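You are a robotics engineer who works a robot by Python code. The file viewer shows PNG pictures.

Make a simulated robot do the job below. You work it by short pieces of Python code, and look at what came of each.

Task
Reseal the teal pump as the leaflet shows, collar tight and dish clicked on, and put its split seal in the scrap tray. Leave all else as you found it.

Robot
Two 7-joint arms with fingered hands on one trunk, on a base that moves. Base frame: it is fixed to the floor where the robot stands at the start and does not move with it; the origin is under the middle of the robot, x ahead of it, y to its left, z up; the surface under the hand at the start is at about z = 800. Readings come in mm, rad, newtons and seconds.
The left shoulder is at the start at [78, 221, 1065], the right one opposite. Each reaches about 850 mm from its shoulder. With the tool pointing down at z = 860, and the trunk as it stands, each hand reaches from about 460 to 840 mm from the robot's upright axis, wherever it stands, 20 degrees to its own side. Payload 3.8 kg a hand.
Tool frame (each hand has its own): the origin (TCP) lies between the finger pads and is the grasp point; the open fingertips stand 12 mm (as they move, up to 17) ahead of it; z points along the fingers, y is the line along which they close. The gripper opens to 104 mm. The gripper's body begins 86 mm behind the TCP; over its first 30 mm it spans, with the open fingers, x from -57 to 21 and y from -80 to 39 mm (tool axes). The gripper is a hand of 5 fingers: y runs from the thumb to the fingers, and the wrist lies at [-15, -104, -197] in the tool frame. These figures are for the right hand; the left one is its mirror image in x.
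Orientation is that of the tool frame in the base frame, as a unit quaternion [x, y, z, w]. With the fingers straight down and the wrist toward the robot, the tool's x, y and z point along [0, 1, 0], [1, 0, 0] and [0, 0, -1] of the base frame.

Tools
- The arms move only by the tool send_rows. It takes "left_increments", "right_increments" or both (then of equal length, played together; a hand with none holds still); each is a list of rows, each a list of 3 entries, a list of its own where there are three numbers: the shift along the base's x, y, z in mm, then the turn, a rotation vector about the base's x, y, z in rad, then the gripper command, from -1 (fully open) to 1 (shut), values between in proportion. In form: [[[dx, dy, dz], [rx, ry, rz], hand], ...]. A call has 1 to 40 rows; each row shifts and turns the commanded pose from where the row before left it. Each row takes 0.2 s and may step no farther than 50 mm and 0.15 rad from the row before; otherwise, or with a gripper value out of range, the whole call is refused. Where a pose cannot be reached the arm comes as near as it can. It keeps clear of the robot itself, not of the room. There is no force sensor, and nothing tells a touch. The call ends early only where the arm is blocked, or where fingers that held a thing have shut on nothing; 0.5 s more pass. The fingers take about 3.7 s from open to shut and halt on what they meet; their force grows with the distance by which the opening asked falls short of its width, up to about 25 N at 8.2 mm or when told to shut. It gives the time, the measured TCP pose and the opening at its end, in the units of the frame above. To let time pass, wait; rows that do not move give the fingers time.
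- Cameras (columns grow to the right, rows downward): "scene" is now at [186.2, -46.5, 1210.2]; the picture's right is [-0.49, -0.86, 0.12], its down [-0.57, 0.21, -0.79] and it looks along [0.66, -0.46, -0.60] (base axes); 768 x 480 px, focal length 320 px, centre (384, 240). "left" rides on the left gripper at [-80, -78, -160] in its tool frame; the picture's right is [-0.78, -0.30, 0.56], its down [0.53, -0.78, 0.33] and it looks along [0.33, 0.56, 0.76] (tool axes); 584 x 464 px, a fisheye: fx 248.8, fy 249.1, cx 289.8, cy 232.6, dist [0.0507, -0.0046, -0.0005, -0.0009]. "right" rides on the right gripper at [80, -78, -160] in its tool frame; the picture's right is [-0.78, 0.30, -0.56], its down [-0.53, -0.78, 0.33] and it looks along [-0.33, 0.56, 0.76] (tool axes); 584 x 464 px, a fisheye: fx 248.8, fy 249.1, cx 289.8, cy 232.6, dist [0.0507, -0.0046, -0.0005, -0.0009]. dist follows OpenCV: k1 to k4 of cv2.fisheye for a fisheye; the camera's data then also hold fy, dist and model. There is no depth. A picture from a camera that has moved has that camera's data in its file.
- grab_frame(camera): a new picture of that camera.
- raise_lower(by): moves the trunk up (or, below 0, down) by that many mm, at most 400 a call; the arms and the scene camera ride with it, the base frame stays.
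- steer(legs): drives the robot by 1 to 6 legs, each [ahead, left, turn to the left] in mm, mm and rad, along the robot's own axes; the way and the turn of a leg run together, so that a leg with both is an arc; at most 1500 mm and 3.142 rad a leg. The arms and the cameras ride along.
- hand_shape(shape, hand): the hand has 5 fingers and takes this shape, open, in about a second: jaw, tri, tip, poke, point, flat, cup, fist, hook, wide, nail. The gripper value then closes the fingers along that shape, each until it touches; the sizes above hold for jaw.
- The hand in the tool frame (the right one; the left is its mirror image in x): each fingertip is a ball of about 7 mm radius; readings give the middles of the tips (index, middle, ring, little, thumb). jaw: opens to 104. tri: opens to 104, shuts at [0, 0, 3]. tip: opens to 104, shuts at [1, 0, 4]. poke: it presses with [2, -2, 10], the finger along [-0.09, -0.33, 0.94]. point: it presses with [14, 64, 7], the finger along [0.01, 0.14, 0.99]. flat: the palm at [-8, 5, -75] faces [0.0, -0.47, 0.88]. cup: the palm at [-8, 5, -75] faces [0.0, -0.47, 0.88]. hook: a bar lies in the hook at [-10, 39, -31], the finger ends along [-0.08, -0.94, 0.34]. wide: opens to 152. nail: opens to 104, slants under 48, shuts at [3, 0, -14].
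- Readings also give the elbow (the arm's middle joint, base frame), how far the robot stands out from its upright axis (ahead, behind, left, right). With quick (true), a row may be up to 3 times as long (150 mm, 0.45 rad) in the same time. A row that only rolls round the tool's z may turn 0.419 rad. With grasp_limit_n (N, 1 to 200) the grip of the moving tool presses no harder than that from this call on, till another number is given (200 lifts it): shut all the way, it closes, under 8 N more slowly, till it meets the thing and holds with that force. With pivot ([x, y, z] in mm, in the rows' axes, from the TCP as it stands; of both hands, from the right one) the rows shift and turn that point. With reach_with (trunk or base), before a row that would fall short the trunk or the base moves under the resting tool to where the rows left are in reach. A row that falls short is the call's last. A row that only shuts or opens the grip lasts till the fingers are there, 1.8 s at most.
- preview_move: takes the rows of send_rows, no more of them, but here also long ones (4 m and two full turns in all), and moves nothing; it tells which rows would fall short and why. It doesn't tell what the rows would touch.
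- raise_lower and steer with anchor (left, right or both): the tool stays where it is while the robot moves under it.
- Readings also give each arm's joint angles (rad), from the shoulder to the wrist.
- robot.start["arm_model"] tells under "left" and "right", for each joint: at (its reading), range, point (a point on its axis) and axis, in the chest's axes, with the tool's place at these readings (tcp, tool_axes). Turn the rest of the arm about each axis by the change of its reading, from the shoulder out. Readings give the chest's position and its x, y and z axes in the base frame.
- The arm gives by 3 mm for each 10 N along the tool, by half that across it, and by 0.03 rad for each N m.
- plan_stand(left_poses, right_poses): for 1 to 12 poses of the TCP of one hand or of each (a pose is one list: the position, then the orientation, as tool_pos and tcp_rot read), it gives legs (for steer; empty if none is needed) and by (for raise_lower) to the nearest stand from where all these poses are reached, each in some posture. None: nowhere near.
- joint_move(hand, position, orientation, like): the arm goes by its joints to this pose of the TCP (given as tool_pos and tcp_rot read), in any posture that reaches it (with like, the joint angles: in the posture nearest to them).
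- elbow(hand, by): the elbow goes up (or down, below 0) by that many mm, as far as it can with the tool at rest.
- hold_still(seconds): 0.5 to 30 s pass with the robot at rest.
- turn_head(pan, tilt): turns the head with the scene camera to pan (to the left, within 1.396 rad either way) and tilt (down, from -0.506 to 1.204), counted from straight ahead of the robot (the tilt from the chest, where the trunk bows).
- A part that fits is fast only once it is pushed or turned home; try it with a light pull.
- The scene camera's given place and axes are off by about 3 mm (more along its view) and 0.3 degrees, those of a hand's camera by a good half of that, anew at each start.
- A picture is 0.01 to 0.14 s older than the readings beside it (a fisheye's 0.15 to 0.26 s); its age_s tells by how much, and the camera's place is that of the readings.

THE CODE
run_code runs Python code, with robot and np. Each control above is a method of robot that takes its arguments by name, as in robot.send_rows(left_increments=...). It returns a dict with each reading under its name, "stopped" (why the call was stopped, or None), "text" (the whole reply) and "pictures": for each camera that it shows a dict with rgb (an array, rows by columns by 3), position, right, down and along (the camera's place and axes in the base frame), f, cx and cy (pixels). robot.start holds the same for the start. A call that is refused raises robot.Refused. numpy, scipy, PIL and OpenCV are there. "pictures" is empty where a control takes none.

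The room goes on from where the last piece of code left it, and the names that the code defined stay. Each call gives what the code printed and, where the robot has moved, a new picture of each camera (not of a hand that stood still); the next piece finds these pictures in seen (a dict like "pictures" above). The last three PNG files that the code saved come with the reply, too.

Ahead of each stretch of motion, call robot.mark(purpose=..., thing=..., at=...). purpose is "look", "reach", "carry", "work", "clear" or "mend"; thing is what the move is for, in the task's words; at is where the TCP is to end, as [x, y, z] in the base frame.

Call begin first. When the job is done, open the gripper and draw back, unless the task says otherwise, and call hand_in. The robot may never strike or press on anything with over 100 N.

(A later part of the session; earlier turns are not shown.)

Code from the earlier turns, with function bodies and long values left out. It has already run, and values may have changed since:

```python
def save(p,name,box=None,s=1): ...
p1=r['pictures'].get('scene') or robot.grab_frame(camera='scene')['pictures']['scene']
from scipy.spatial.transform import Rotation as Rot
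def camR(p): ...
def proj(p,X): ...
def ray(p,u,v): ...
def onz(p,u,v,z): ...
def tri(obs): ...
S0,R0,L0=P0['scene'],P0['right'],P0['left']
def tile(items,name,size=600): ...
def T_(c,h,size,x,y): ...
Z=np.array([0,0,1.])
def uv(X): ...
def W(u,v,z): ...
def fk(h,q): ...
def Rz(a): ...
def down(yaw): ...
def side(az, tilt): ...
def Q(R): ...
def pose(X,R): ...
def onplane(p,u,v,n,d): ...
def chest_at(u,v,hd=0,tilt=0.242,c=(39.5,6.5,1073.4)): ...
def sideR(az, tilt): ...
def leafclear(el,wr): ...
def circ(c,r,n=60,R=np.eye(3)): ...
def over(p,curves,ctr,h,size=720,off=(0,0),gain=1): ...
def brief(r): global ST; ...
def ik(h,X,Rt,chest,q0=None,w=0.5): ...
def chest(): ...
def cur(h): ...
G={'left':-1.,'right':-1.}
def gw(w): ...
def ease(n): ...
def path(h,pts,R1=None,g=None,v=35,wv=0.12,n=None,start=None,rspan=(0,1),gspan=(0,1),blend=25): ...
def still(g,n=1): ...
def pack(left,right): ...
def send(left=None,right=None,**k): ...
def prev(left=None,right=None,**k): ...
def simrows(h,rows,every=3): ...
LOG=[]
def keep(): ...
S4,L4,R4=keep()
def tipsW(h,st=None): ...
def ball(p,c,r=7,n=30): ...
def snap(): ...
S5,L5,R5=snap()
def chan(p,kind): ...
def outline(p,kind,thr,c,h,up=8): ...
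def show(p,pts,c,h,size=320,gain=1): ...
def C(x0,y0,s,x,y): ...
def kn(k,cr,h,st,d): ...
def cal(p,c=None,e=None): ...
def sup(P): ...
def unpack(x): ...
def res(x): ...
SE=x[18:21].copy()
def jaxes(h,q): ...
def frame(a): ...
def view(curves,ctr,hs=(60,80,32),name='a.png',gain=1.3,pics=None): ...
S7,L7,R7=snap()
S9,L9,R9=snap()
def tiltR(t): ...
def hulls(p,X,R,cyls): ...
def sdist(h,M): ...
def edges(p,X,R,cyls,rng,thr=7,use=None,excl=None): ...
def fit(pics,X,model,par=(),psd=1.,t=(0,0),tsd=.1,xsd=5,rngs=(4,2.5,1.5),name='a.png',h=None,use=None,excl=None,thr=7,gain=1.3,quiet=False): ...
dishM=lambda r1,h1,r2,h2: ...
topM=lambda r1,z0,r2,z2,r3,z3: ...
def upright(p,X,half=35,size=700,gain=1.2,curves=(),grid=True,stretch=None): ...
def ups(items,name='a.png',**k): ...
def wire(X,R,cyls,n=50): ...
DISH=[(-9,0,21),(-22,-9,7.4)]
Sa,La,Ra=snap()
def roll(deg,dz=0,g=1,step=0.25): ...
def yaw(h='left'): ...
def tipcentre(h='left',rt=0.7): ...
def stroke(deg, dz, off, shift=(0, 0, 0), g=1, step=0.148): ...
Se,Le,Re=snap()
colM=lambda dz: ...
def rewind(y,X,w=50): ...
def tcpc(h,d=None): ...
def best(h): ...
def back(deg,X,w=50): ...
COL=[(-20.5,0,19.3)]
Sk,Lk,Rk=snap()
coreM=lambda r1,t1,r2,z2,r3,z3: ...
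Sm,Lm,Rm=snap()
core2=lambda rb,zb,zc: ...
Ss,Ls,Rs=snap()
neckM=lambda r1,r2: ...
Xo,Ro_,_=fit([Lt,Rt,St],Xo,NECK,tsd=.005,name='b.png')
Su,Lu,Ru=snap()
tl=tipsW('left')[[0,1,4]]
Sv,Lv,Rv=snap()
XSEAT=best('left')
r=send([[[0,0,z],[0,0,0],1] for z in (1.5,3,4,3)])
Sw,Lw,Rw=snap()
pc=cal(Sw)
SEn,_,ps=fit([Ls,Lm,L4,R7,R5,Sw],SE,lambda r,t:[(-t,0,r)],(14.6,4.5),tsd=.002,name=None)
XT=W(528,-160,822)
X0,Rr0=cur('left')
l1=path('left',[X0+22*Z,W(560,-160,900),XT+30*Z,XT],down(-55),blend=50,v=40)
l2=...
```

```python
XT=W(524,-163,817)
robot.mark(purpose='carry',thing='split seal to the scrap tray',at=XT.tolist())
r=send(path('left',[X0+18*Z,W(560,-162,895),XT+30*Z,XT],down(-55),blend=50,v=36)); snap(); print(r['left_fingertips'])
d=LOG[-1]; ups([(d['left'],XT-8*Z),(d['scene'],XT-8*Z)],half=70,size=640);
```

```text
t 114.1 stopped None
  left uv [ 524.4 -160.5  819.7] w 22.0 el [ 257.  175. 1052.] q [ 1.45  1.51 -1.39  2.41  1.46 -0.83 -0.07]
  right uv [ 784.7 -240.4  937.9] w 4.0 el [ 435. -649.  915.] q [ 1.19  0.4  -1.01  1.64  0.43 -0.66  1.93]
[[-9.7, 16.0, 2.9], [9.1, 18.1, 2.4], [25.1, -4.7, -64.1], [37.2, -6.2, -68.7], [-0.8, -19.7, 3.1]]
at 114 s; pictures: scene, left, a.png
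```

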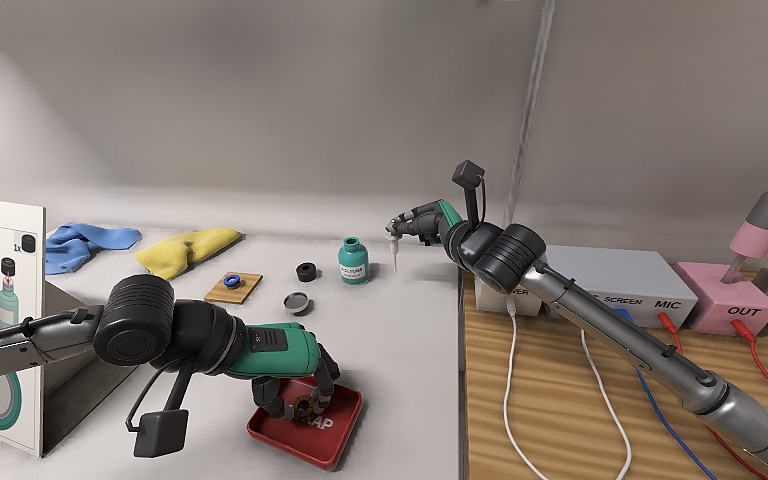

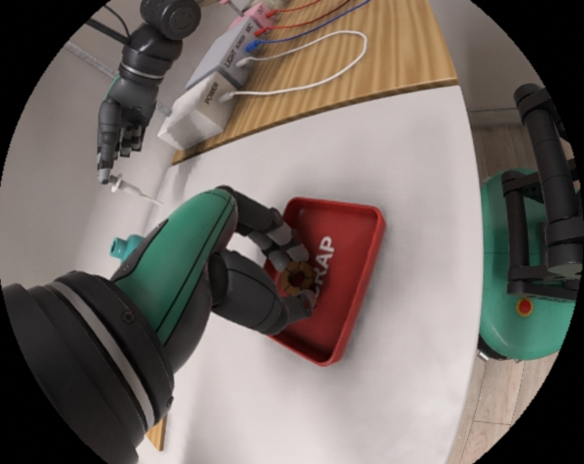

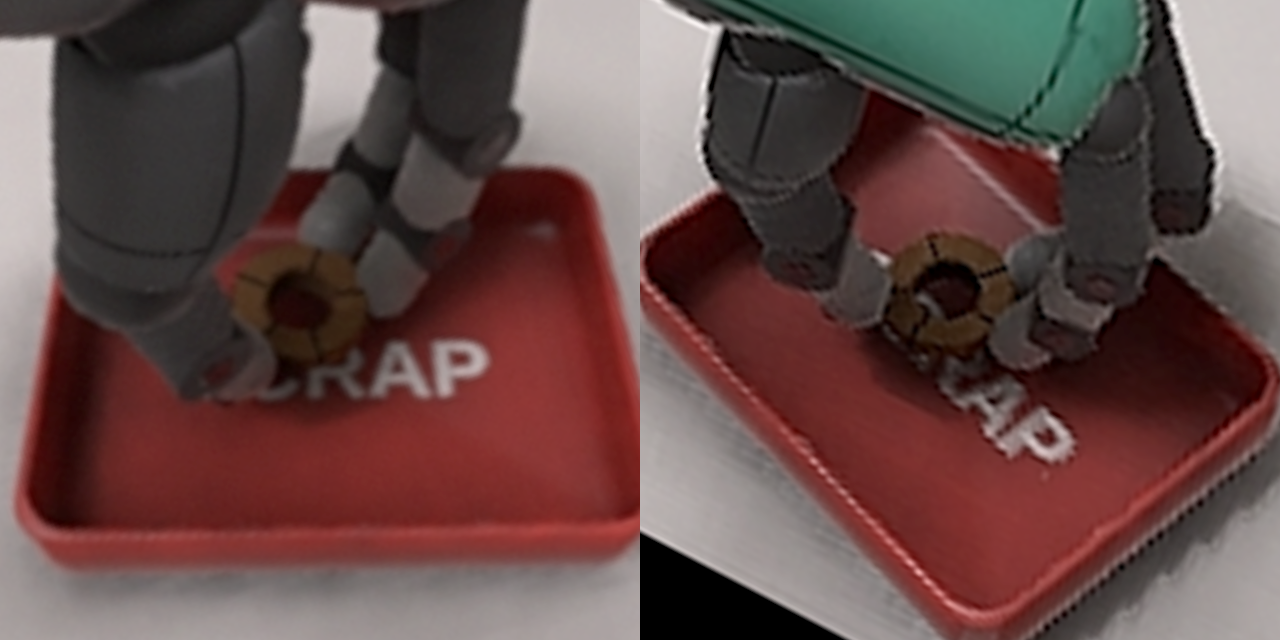

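```python
r=send([[[0,0,-3],[0,0,0],1]]+still(gw(42))); snap()
X0=best('left'); SEn=W(734.6,78.5,822.8)
l2=path('left',[X0+55*Z,W(640,-70,885),SEn+55*Z,SEn+24*Z],down(50),blend=45,v=36,wv=0.148,start=(X0,cur('left')[1]),rspan=(0.07,0.85))
print(len(l2)); simrows('left',l2,2); prev(l2)
d=LOG[-1]; t=tri([(cal(S0),222,137),(cal(p1),534,175),(cal(L0),300,222),(cal(Le),80,143)]); print(uv(t[0]),t[1])
```

```text
t 115.8 stopped None
  left uv [ 524.2 -160.   815.9] w 45.4 el [ 257.  174. 1054.] q [ 1.45  1.5  -1.39  2.41  1.45 -0.82 -0.07]
  right uv [ 785.5 -239.1  938. ] w 3.9 el [ 435. -649.  915.] q [ 1.19  0.4  -1.01  1.64  0.43 -0.66  1.92]
19
left 0 [ 524. -160.  821.] 0.0 [ 1.45  1.51 -1.38  2.41  1.46 -0.83 -0.06] el [ 255.  175. 1054.] wr [ 476.  -67. 1018.] (277, 179)
left 2 [ 527. -158.  857.] 0.0 [ 1.52  1.53 -1.32  2.45  1.49 -0.91  0.07] el [ 250.  176. 1060.] wr [ 471.  -69. 1055.] (285, 193)
left 4 [ 560. -132.  875.] 0.0 [ 1.56  1.52 -1.29  2.41  1.36 -0.99  0.37] el [ 253.  175. 1062.] wr [ 481.  -63. 1073.] (283, 189)
left 6 [ 597. -104.  879.] 0.0 [ 1.57  1.47 -1.28  2.33  1.21 -1.09  0.65] el [ 267.  172. 1059.] wr [ 501.  -59. 1077.] (269, 176)
left 8 [632. -73. 883.] 0.0 [ 1.58  1.39 -1.28  2.23  1.09 -1.21  0.89] el [ 287.  167. 1055.] wr [ 528.  -56. 1080.] (249, 161)
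left 10 [661. -37. 883.] 0.0 [ 1.59  1.33 -1.28  2.12  0.99 -1.34  1.09] el [ 305.  161. 1052.] wr [ 556.  -50. 1080.] (232, 142)
left 12 [686.   3. 881.] 0.0 [ 1.6   1.26 -1.29  1.98  0.92 -1.47  1.27] el [ 324.  154. 1048.] wr [ 589.  -39. 1078.] (213, 122)
left 14 [711.  42. 879.] 0.0 [ 1.61  1.17 -1.3   1.8   0.87 -1.58  1.42] el [ 348.  142. 1045.] wr [ 630.  -25. 1076.] (190, 100)
left 16 [734.  78. 865.] 0.0 [ 1.6   1.14 -1.31  1.64  0.85 -1.51  1.37] el [ 354.  138. 1041.] wr [ 656.    7. 1062.] (183, 75)
left 18 [735.  78. 846.] 0.0 [ 1.57  1.14 -1.33  1.64  0.84 -1.47  1.39] el [ 353.  138. 1037.] wr [ 656.    8. 1044.] (181, 73)
every row is in reach
left fingertips at the last pose, as now bent (base frame): [[747.0, -172.0, 842.0], [737.0, -158.0, 842.0], [697.0, -162.0, 901.0], [691.0, -153.0, 907.0], [690.0, -196.0, 842.0]]
[ 664.29  153.1  1028.35] [[-3.4, 0.5], [-14.8, -2.0], [-6.3, -41.9], [-0.9, 41.0]]
at 116 s; pictures: scene, left
```

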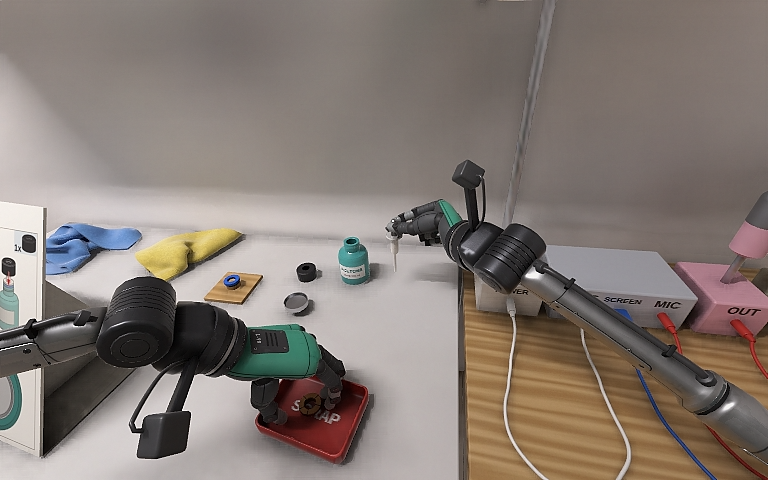

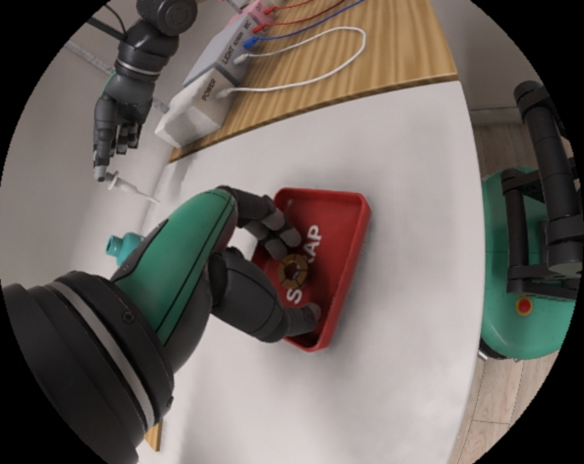

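```python
print(ST['left_fingertips'])
old=np.array([W(*p,822) for p in [(568,-112),(548,-232),(457,-217),(481,-98),(568,-112)]]); oc=[np.vstack([np.linspace(a,b,25) for a,b in zip(old[:-1],old[1:])])]
ups([(LOG[-2]['scene'],XT-8*Z),(d['scene'],XT-8*Z),(d['left'],XT-8*Z)],half=100,size=640,curves=oc);
```

```text
[[-7.7, 31.5, 4.4], [8.8, 28.8, 4.6], [24.5, -6.8, -55.9], [36.3, -8.2, -63.5], [-0.1, -30.7, 2.4]]
at 116 s; pictures: a.png
```

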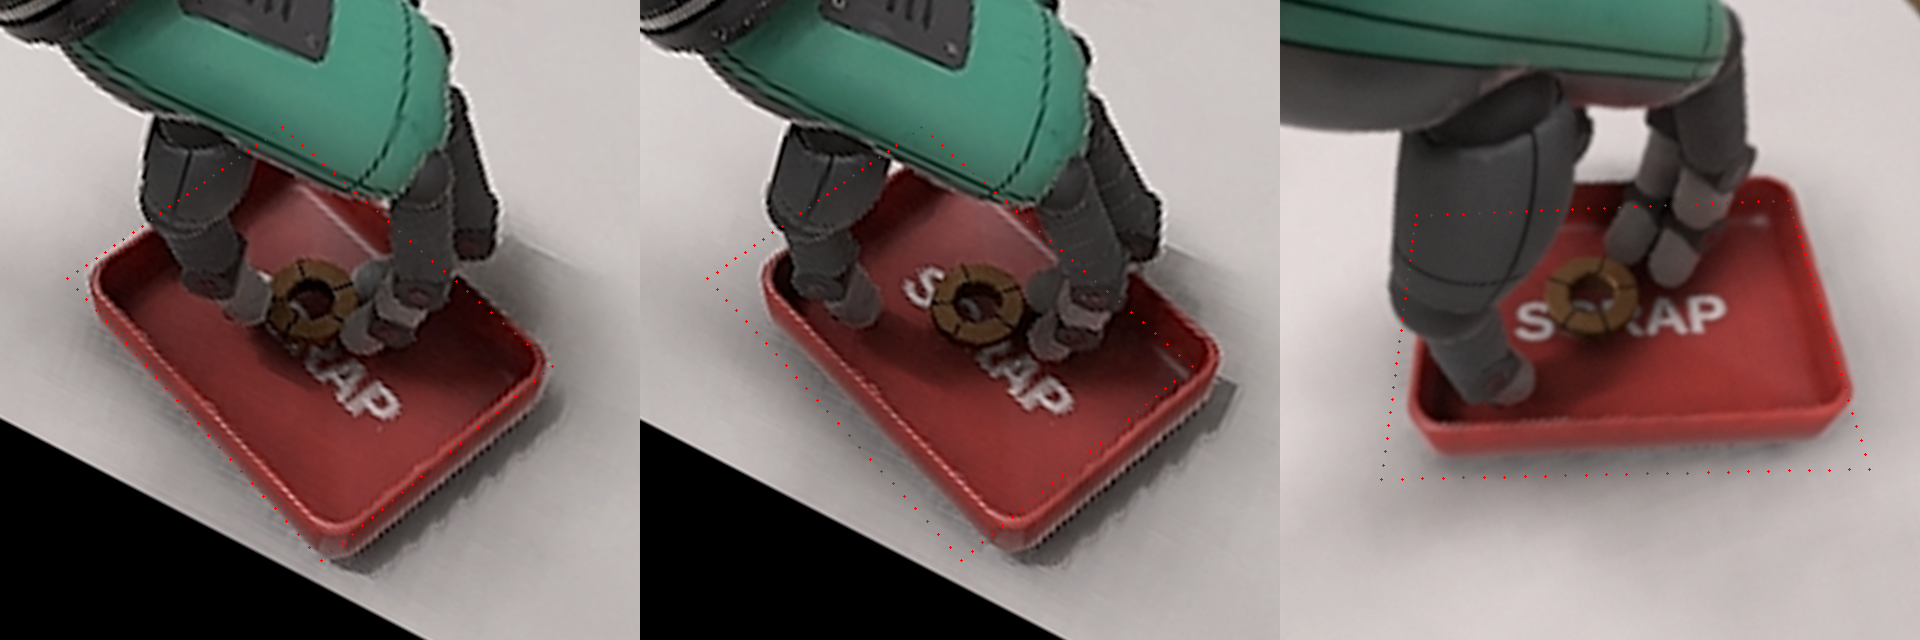

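```python
robot.mark(purpose='reach',thing='new blue seal',at=(SEn+1.5*Z).tolist())
r=send(l2); Sx,Lx,Rx=snap(); print(r['left_fingertips'],uv(tcpc('left')[0]),yaw())
SEAL=[(-4.5,0,14.7),(-8,-4.5,11,12)]
Xn,_,_=fit([Lx,Rx,Sx],SEn,SEAL,tsd=.002,name='b.png')
tl=tipsW('left')[[0,1,4]]
vc=ups([(Lx,Xn),(Rx,Xn),(Sx,Xn)],half=50,size=640,curves=[tl,circ(Xn,14.7)]);
```

```text
t 116.5 stopped stopped in row 2 (left hand): the held thing left the tool; the commanded pose is now the measured one
  left uv [ 522.8 -161.6  830.5] w 40.6 el [ 256.  173. 1053.] q [ 1.47  1.51 -1.36  2.42  1.49 -0.86 -0.06]
  right uv [ 785.5 -239.2  938.1] w 3.9 el [ 435. -649.  915.] q [ 1.19  0.4  -1.01  1.64  0.43 -0.66  1.92]
[[-8.1, 27.9, 4.0], [9.0, 27.7, 3.9], [24.5, -6.8, -55.9], [37.3, -7.8, -61.7], [0.1, -28.1, 2.9]] [ 523.99 -163.02  831.92] (np.float64(-55.3), array([-0.25, -0.26]))
fit uv [733.37  74.32 822.2 ] +- [0.36 0.69 0.43] tilt deg [0.   0.01] +- [0.11 0.11] par [ 0.01 -0.12 -0.04]
at 117 s; pictures: scene, left, b.png, a.png
```

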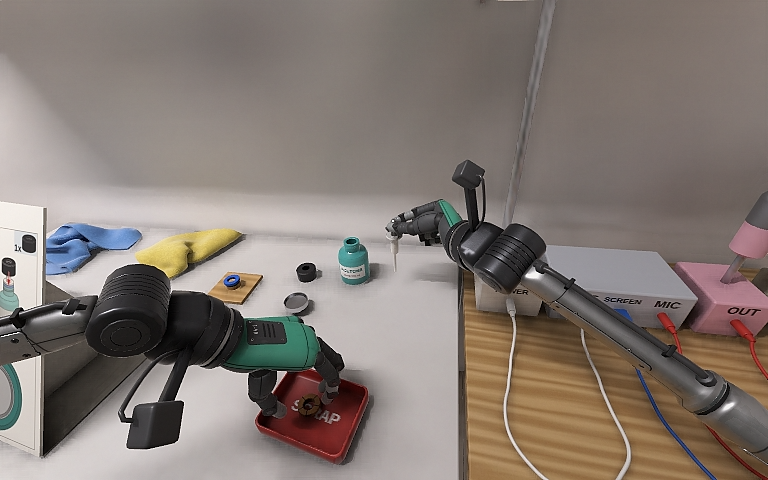

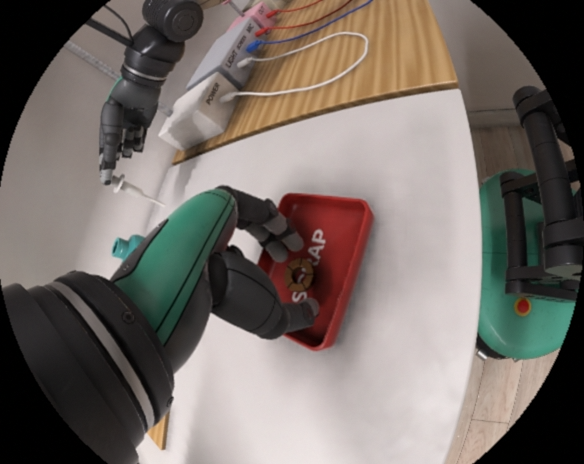

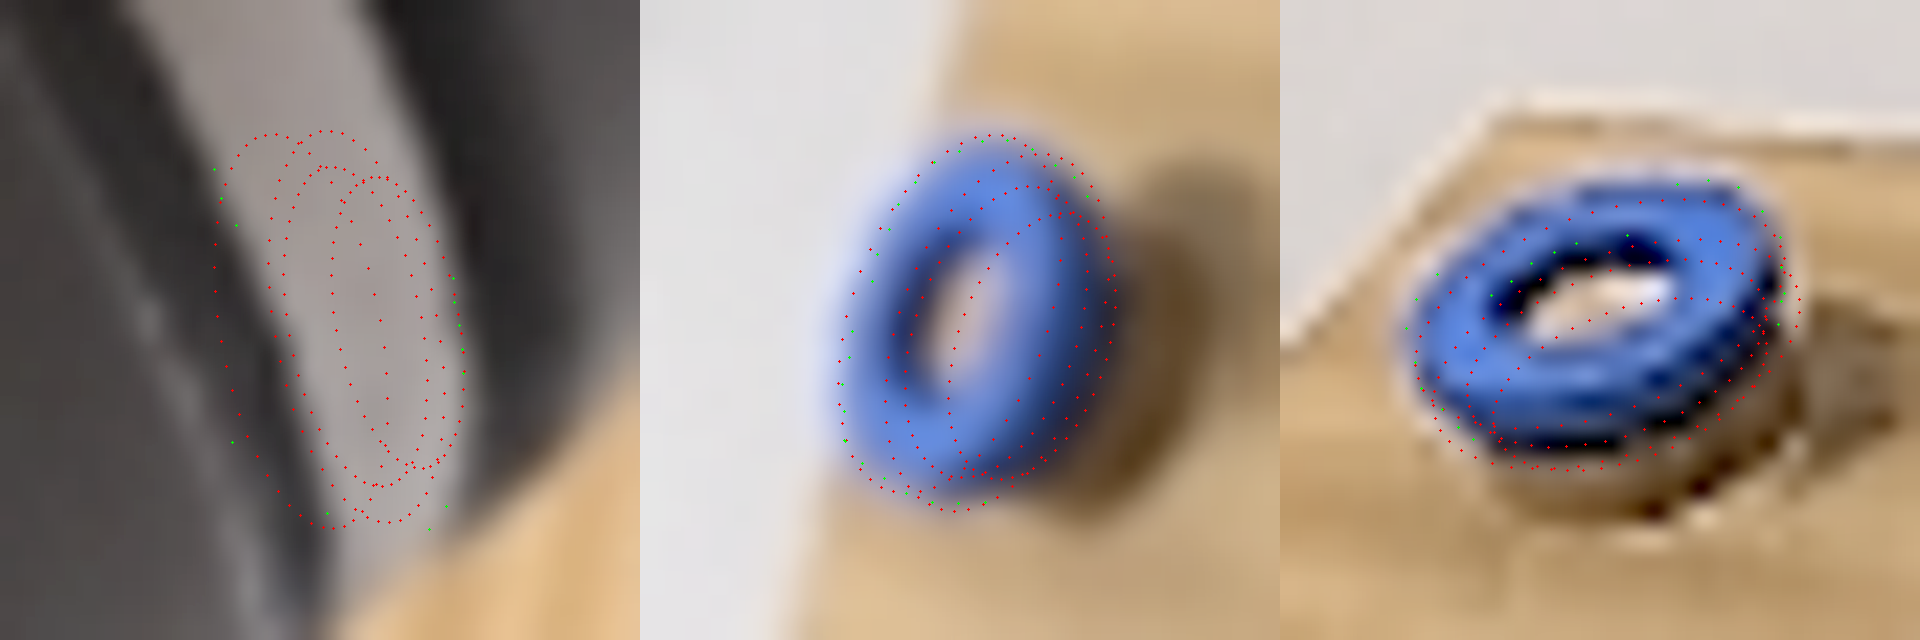

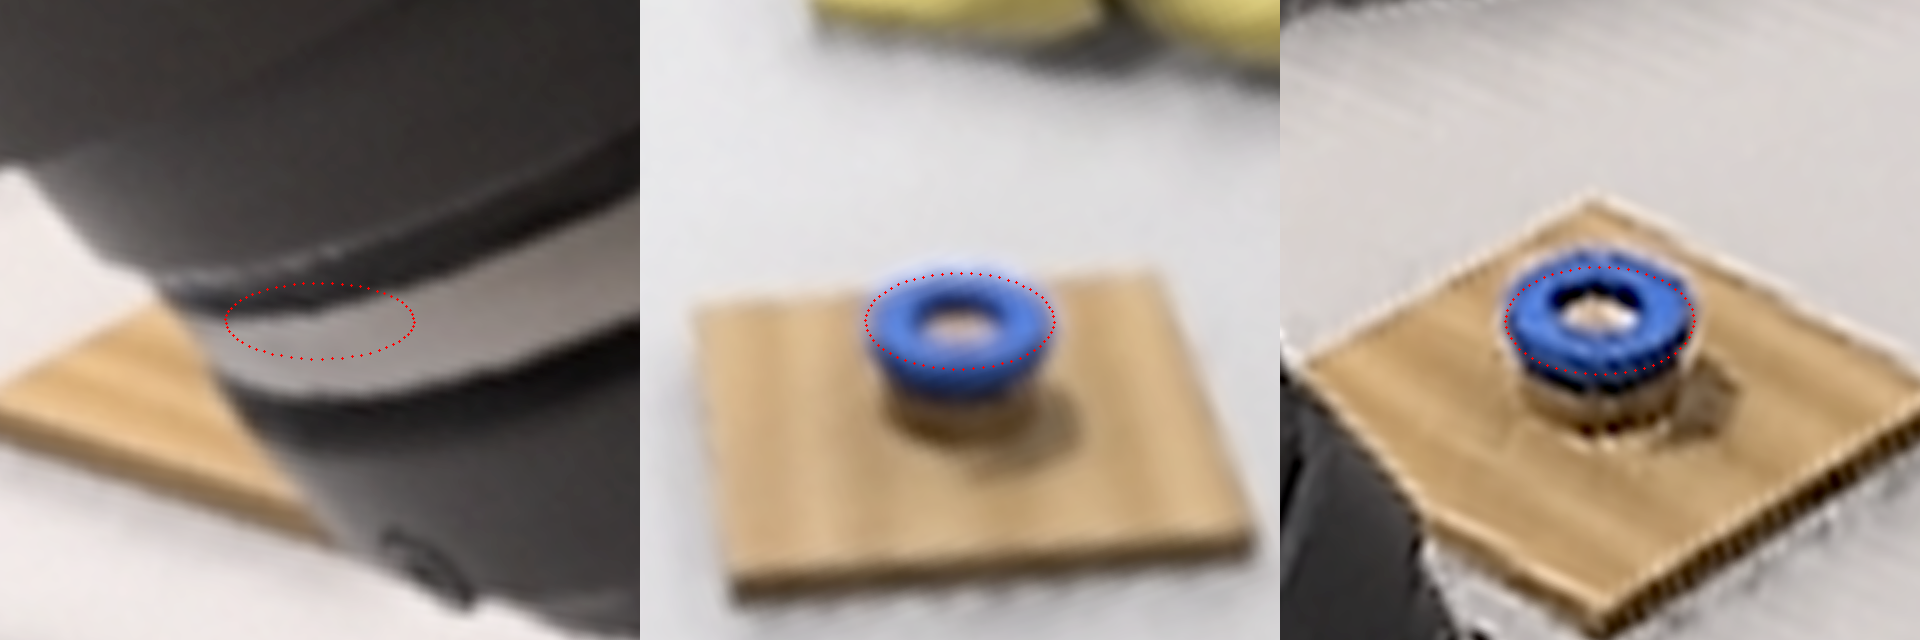

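```python
X0=best('left')
l2=path('left',[X0+40*Z,W(640,-70,885),SEn+55*Z,SEn+22*Z],down(50),g=gw(44),blend=45,v=36,wv=0.148,start=(X0,cur('left')[1]),rspan=(0.04,0.85))
r=send(l2); Sx,Lx,Rx=snap(); print(r['left_fingertips'],uv(tcpc('left')[0]),yaw())
Xn,_,_=fit([Lx,Rx],SEn,SEAL,tsd=.002,name='b.png')
tl=tipsW('left')[[0,1,4]]
vc=ups([(Lx,Xn),(Rx,Xn),(Sx,Xn)],half=50,size=640,curves=[tl,circ(Xn,14.7)]);
```

```text
t 120.4 stopped None
  left uv [735.4  79.1 844.4] w 42.9 el [ 353.  139. 1036.] q [ 1.54  1.14 -1.29  1.63  0.83 -1.48  1.37]
  right uv [ 785.7 -239.   937.9] w 3.5 el [ 435. -648.  914.] q [ 1.2   0.4  -1.01  1.64  0.43 -0.67  1.92]
[[-8.1, 29.8, 4.1], [9.1, 29.1, 3.1], [25.5, -7.4, -54.9], [37.3, -7.8, -61.7], [0.1, -28.8, 2.9]] [735.64  79.12 844.17] (np.float64(49.9), array([0.25, 0.07]))
fit uv [732.95  74.51 821.49] +- [0.1  0.4  0.68] tilt deg [-0.  0.] +- [0.11 0.11] par [-0.41 -0.03]
at 120 s; pictures: scene, left, b.png, a.png
```

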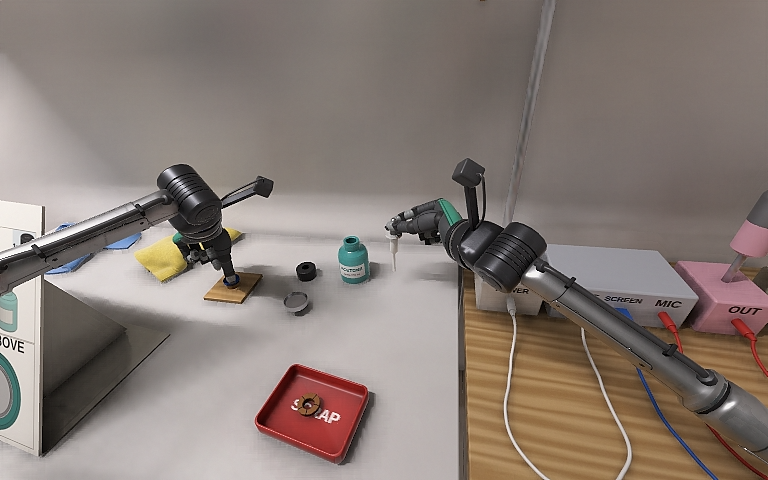

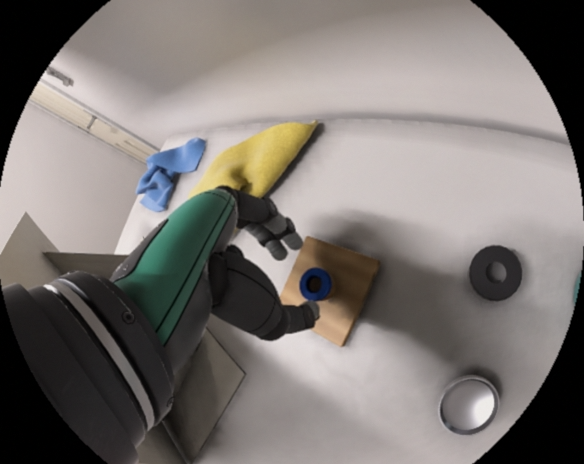

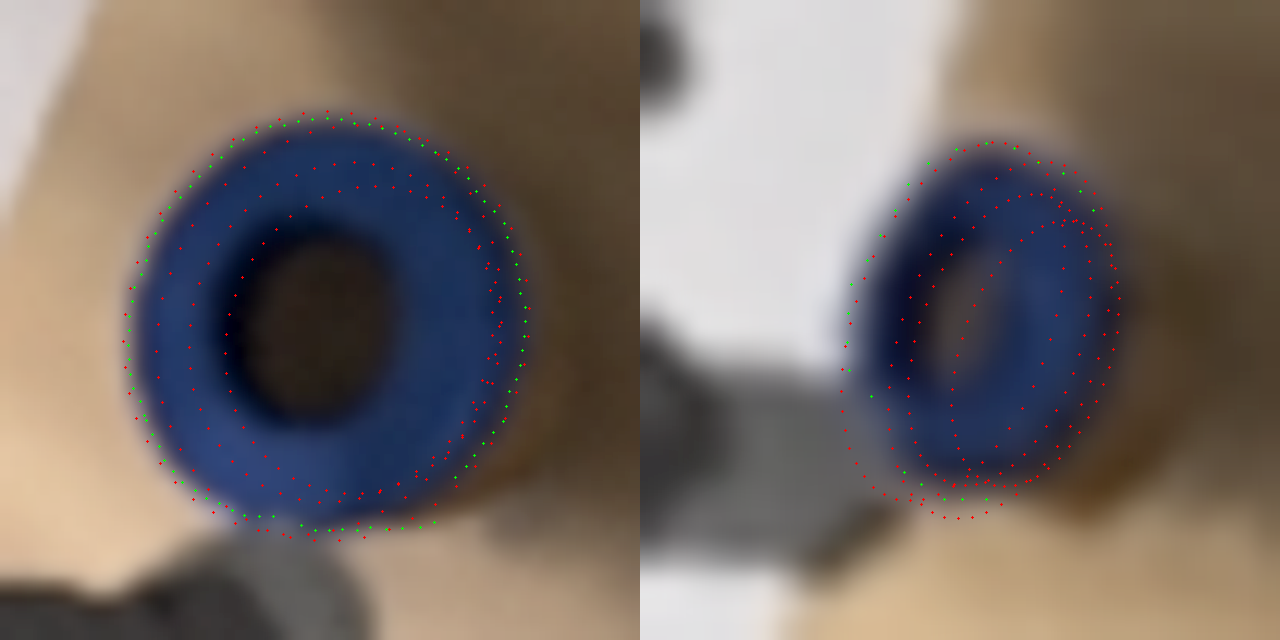

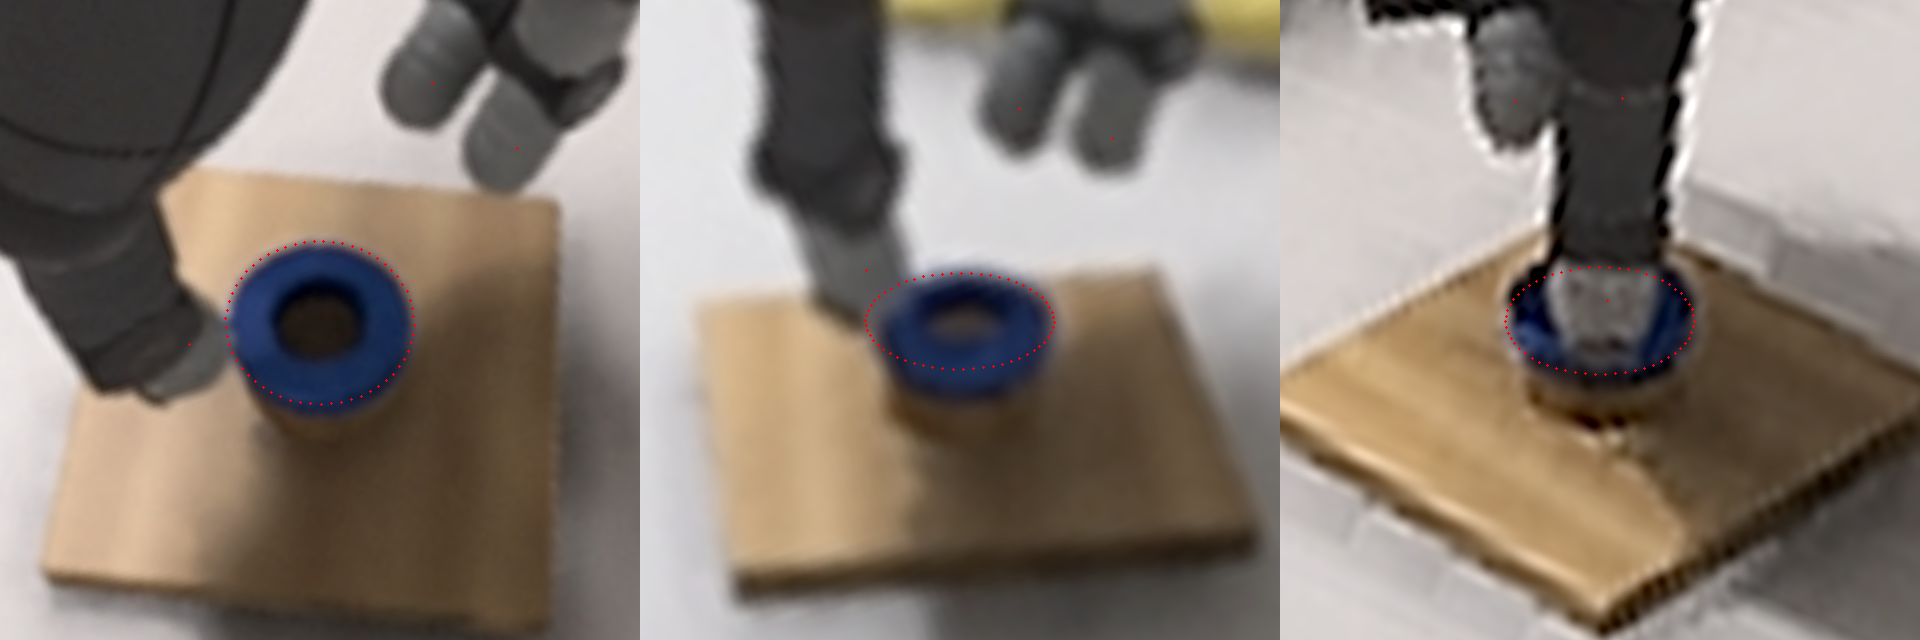

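```python
def intool(X,h='left',d=None):
    P,R=tcpc(h,d); return R.T@(X-P)
def logof(p): return next(d for d in LOG if any(d.get(k) is p for k in ('left','right','scene')))
def ontool(X,p,z):
    d=logof(p); a=intool(cal(p)['position'],d=d); b=intool(X,d=d); return a+(b-a)*(z-a[2])/(b[2]-a[2])
FL=[(-2.25,2.25,14.6)]
for nm,p,z,ts in (('Lu',Lu,6.2,.002),('Lv',Lv,5.4,.002),('Lw',Lw,6,.2)):
    P,R=tcpc('left',logof(p)); X,Rr_,_=fit([p],P+R@[0,0,z],FL,tsd=ts,xsd=2,name=None); print(nm,ontool(X,p,z))
for nm,p,z,m in (('collar',Lk,-3.4,COL),('dish',L9,1,DISH)):
    P,R=tcpc('left',logof(p)); X,Rr_,_=fit([p],P+R@[0,-1,z],m,tsd=.01,xsd=2,name=None,thr=3.5); print(nm,ontool(X,p,z))
X,_,_=fit([Lx],Xn-2.25*Z,FL,tsd=.002,xsd=2,name=None); print('new',ontool(X,Lx,844.3-819.75))
```

```text
fit uv [ 802.69 -153.62  886.14] +- [0.74 0.16 1.14] tilt deg [-0.01 -0.  ] +- [0.11 0.11] par [-0.02]
Lu [ 1.03 -1.47  6.2 ]
fit uv [ 801.82 -152.76  887.76] +- [0.77 0.19 1.16] tilt deg [-0.01  0.  ] +- [0.11 0.11] par [0.02]
Lv [ 3.06 -0.74  5.4 ]
fit uv [ 804.16 -151.02  897.55] +- [0.81 0.19 1.24] tilt deg [-0.8  -4.12] +- [1.42 2.11] par [-0.04]
Lw [ 3.13 -0.58  6.  ]
fit uv [ 802.31 -151.79  949.87] +- [0.28 0.56 0.92] tilt deg [ 0.32 -0.12] +- [0.49 0.56] par [-0.07]
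collar [ 1.32 -2.18 -3.4 ]
fit uv [ 803.48 -153.53  961.91] +- [0.58 0.18 0.91] tilt deg [-0.28 -0.31] +- [0.49 0.52] par [0.02]
dish [ 0.5  -0.27  1.  ]
fit uv [732.84  75.73 817.07] +- [0.11 0.73 1.27] tilt deg [ 0. -0.] +- [0.11 0.11] par [-0.17]
new [-1.19 -5.34 24.55]
at 120 s; pictures: none, as the robot has not moved
```

```python
X0,R_=cur('left'); dxy=R_@np.array([-2.1,-5.0,0])*[1,1,0]
r=send(path('left',[X0+dxy-9*Z,X0+dxy-21.1*Z],g=gw(38),v=8,blend=6)); Sy,Ly,Ry=snap(); print(r['left_fingertips'],uv(tcpc('left')[0]),yaw())
X,_,_=fit([Ly],Xn-2.25*Z,FL,tsd=.002,xsd=2,name=None); print('new',ontool(X,Ly,3.5))
tl=tipsW('left')[[0,1,4]]
vc=ups([(Ly,Xn),(Ry,Xn),(Sy,Xn)],half=45,size=640,gain=1.5,curves=[tl,circ(Xn,14.7),circ(Xn-2.25*Z,26.5)]);
```

```text
t 121.7 stopped None
  left uv [732.6  74.  822.2] w 37.5 el [ 351.  138. 1028.] q [ 1.53  1.13 -1.33  1.64  0.82 -1.44  1.42]
  right uv [ 785.6 -239.1  937.9] w 4.3 el [ 439. -650.  916.] q [ 1.2   0.4  -1.01  1.64  0.43 -0.67  1.92]
[[-7.9, 25.6, 4.0], [9.0, 26.2, 3.2], [25.5, -7.4, -54.9], [37.3, -7.8, -61.7], [-0.8, -26.6, 2.6]] [734.08  74.09 822.21] (np.float64(49.9), array([0.13, 0.09]))
fit uv [733.28  75.02 819.39] +- [0.1  0.77 1.12] tilt deg [ 0.01 -0.  ] +- [0.11 0.11] par [-0.01]
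new [1.53 0.54 3.5 ]
at 122 s; pictures: scene, left, a.png
```

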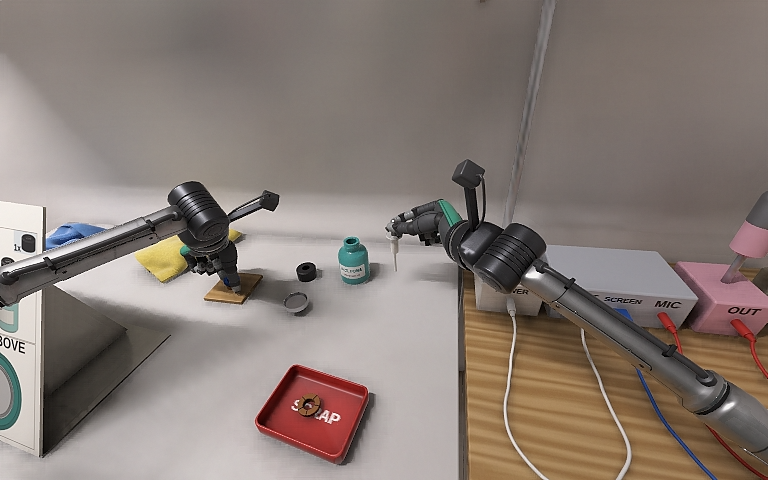

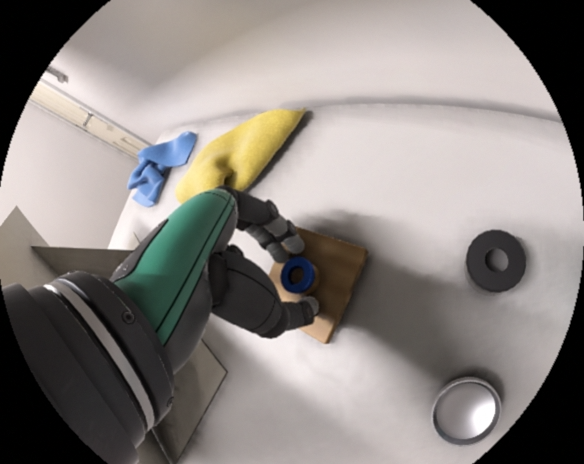

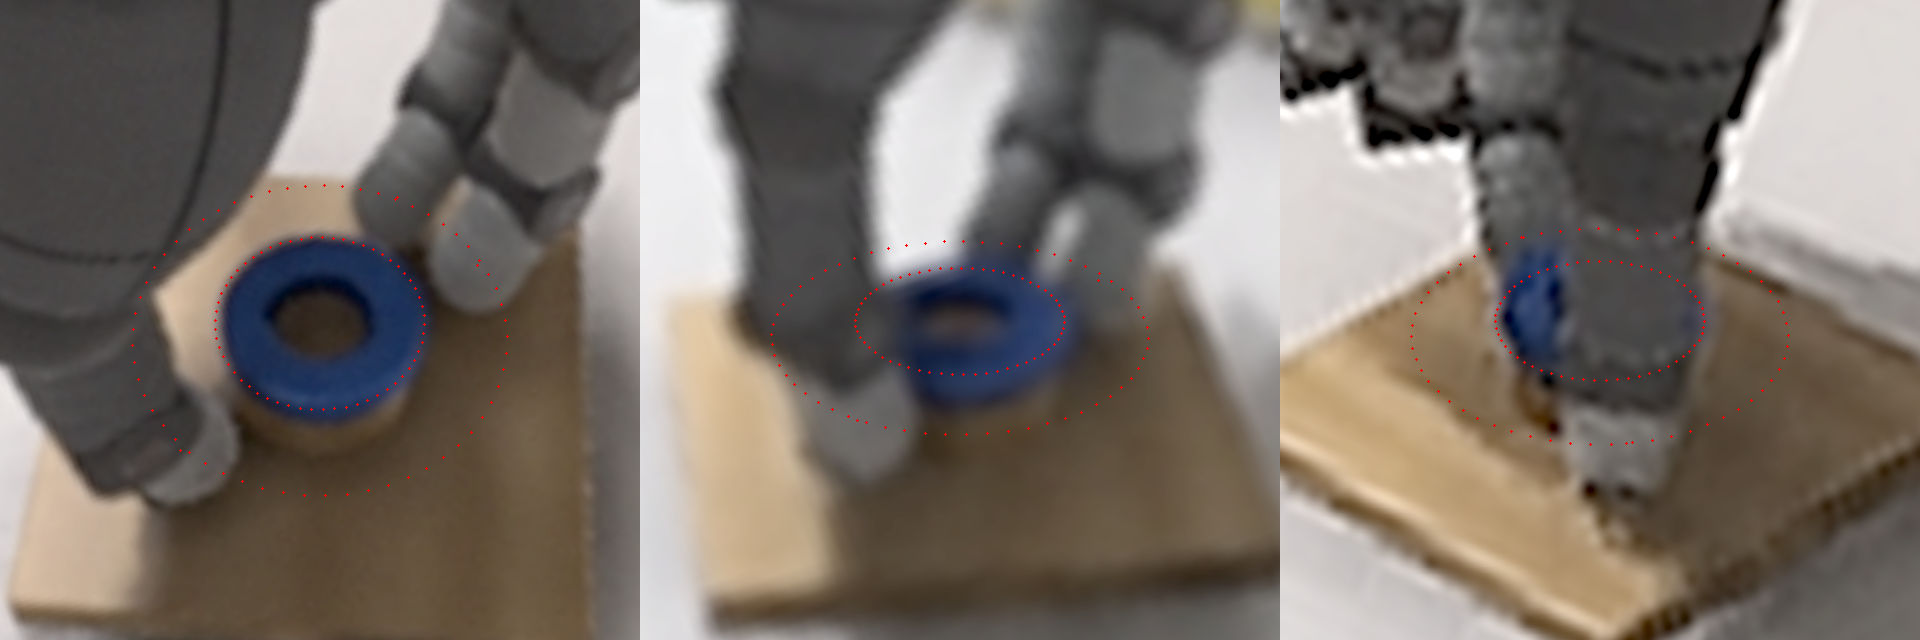

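```python
r=send([[[0,0,.8],[0,0,0],G['left']]]+still(1),grasp_limit_n=4); print(r['left_fingertips'],tipcentre()); Sz,Lz,Rz_=snap()
robot.mark(purpose='carry',thing='new blue seal',at=(Xo+2*Z).tolist())
r=send([[[0,0,z],[0,0,0],1] for z in (2,4,7,7)]); print(r['left_fingertips'],tipcentre()); SA,LA,RA=snap()
P,R_=tcpc('left'); X,Rr_,_=fit([LA,RA],P+R_@[0,0,3.5],FL,tsd=.2,xsd=2,name='b.png'); print(ontool(X,LA,3.5))
vc=ups([(Lz,Xn),(LA,Xn+20*Z),(RA,Xn+15*Z)],half=45,size=640,gain=1.5);
```

```text
t 123.2 stopped None
  left uv [733.5  72.5 822.5] w 22.4 el [ 352.  136. 1032.] q [ 1.53  1.13 -1.33  1.64  0.81 -1.44  1.42]
  right uv [ 785.7 -239.   937.9] w 4.3 el [ 439. -650.  916.] q [ 1.2   0.4  -1.01  1.64  0.43 -0.67  1.92]
[[-8.6, 17.6, 3.7], [9.1, 17.7, 3.9], [25.4, -7.4, -58.5], [36.1, -8.2, -65.1], [0.3, -19.6, 3.4]] [ 0.35  0.45 19.35]
t 124.4 stopped None
  left uv [734.4  73.9 844. ] w 21.6 el [ 352.  140. 1033.] q [ 1.55  1.14 -1.31  1.65  0.83 -1.48  1.39]
  right uv [ 785.6 -239.2  937.9] w 4.3 el [ 439. -650.  916.] q [ 1.2   0.4  -1.01  1.64  0.43 -0.67  1.92]
[[-8.6, 17.6, 3.7], [8.9, 16.6, 4.2], [25.5, -6.1, -62.3], [37.6, -6.1, -68.3], [0.3, -19.6, 3.4]] [-0.82  0.16 19.09]
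fit uv [732.92  77.72 838.25] +- [0.09 0.39 0.54] tilt deg [-1.65 -2.77] +- [1.52 1.12] par [ 0.02 -0.04]
[2.65 0.74 3.5 ]
at 124 s; pictures: scene, left, b.png, a.png
```

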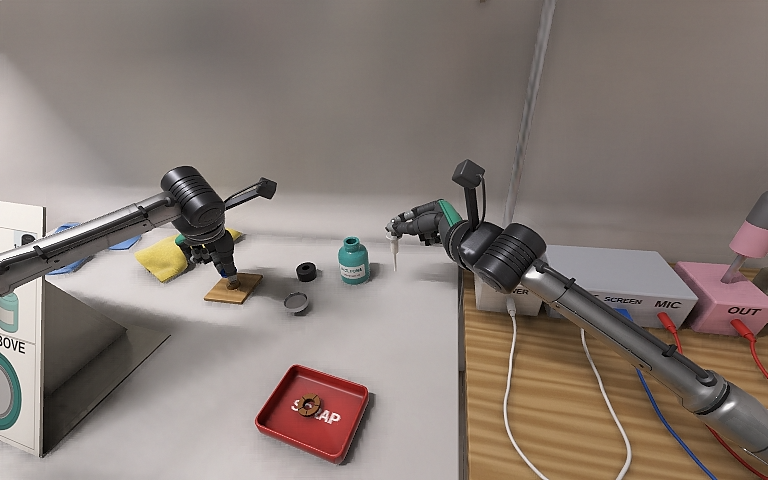

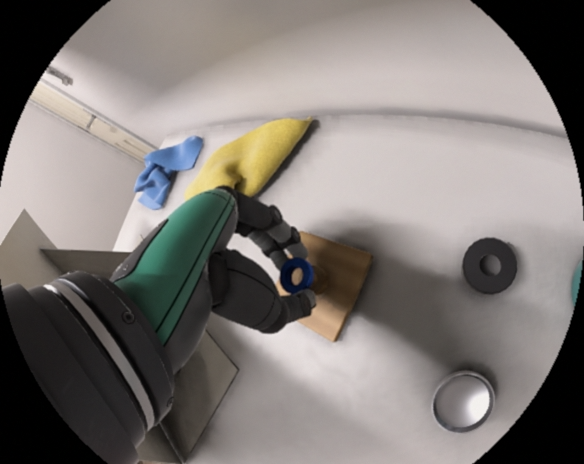

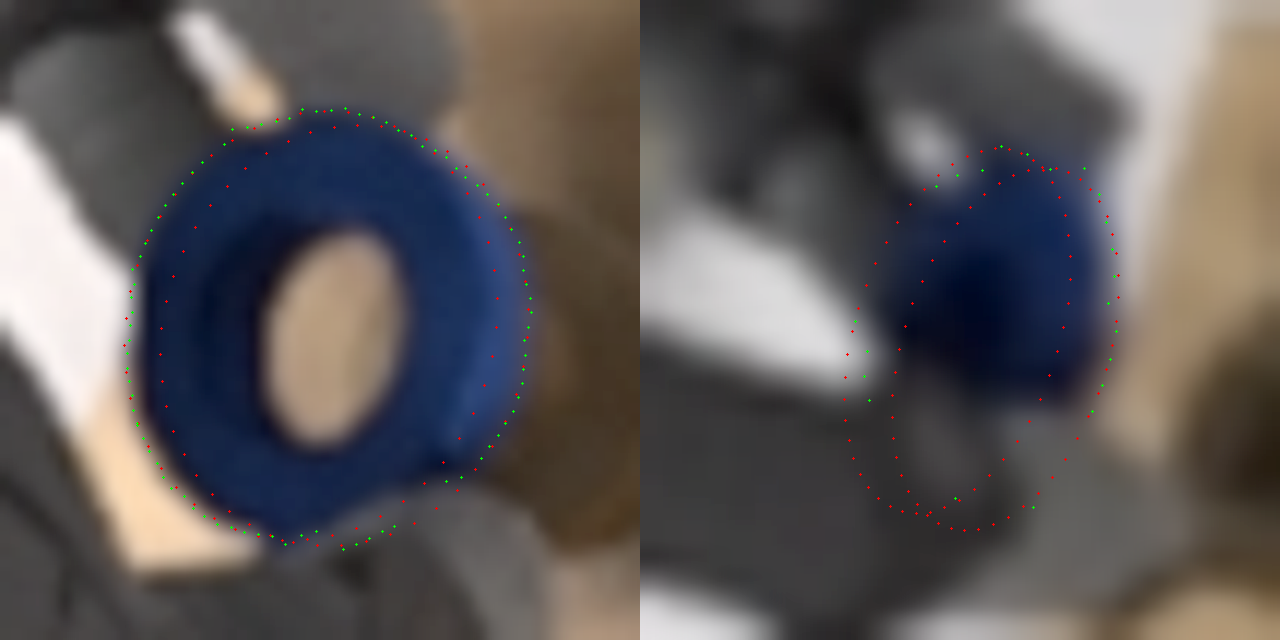

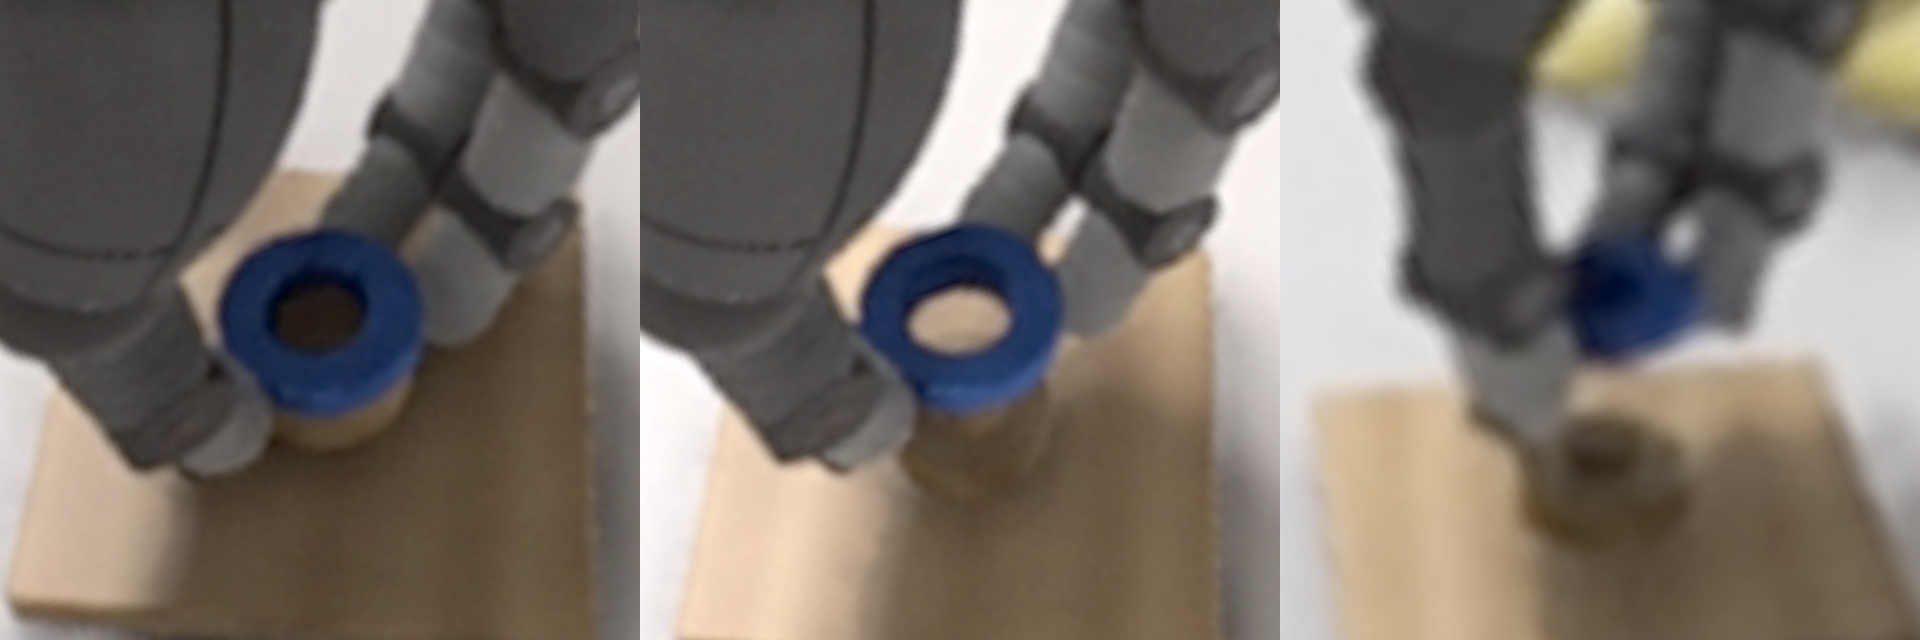

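```python
X0=best('left'); XN=W(801.5,-153.3,901.5); print(uv(XSEAT))
l3=path('left',[X0+W(0,-15,50),XN+W(-3,12,26),XN],down(-35),blend=35,v=32,wv=0.148,start=(X0,cur('left')[1]),rspan=(0.2,0.92))
X,R_=cur('left'); q=np.array(ST['left_joint angles']); cl=[]
for rw in l3:
    X=X+rw[0]; R_=Rot.from_rotvec(rw[1]).as_matrix()@R_; q,e,pts=ik('left',X,R_,chest(),q); cl.append(leafclear(pts[3],pts[5])[1])
print(cl); assert min(cl)>66
r=send(l3); SB,LB,RB=snap(); print(r['left_fingertips'],uv(tcpc('left')[0]),yaw())
P,R_=tcpc('left'); Xs,Rr_,_=fit([LB,RB,SB],P+R_@[1,0,3.5],FL,tsd=.2,xsd=2,name='b.png'); print(ontool(Xs,LB,3.5))
ax=np.array([Xo+z*Z for z in range(-20,25,2)])
vc=ups([(LB,Xo),(RB,Xo),(SB,Xo)],half=40,size=640,gain=1.5,curves=[ax,circ(Xo-4.5*Z,14.7),circ(Xo-29*Z,28.3)]);
```

```text
[ 801.45 -155.21  892.18]
[75, 78, 84, 91, 96, 99, 102, 103, 104, 105, 105, 105, 107, 109, 112, 113, 113]
t 128.2 stopped None
  left uv [ 801.4 -153.8  901.9] w 21.6 el [ 435.   61. 1033.] q [ 1.63  0.76 -1.19  1.36  1.42 -1.14 -0.06]
  right uv [ 785.7 -239.1  937.9] w 4.2 el [ 439. -650.  916.] q [ 1.19  0.4  -1.01  1.64  0.43 -0.66  1.92]
[[-8.6, 17.6, 3.7], [8.9, 16.6, 4.2], [25.5, -6.1, -62.3], [37.6, -6.1, -68.3], [0.3, -19.6, 3.4]] [ 799.95 -154.97  901.32] (np.float64(-35.1), array([0.09, 0.07]))
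fit uv [ 800.46 -153.49  900.08] +- [0.16 0.09 0.19] tilt deg [-0.57  2.03] +- [0.81 0.86] par [-0.09 -0.06 -0.  ]
[2.62 0.68 3.5 ]
at 128 s; pictures: scene, left, b.png, a.png
```

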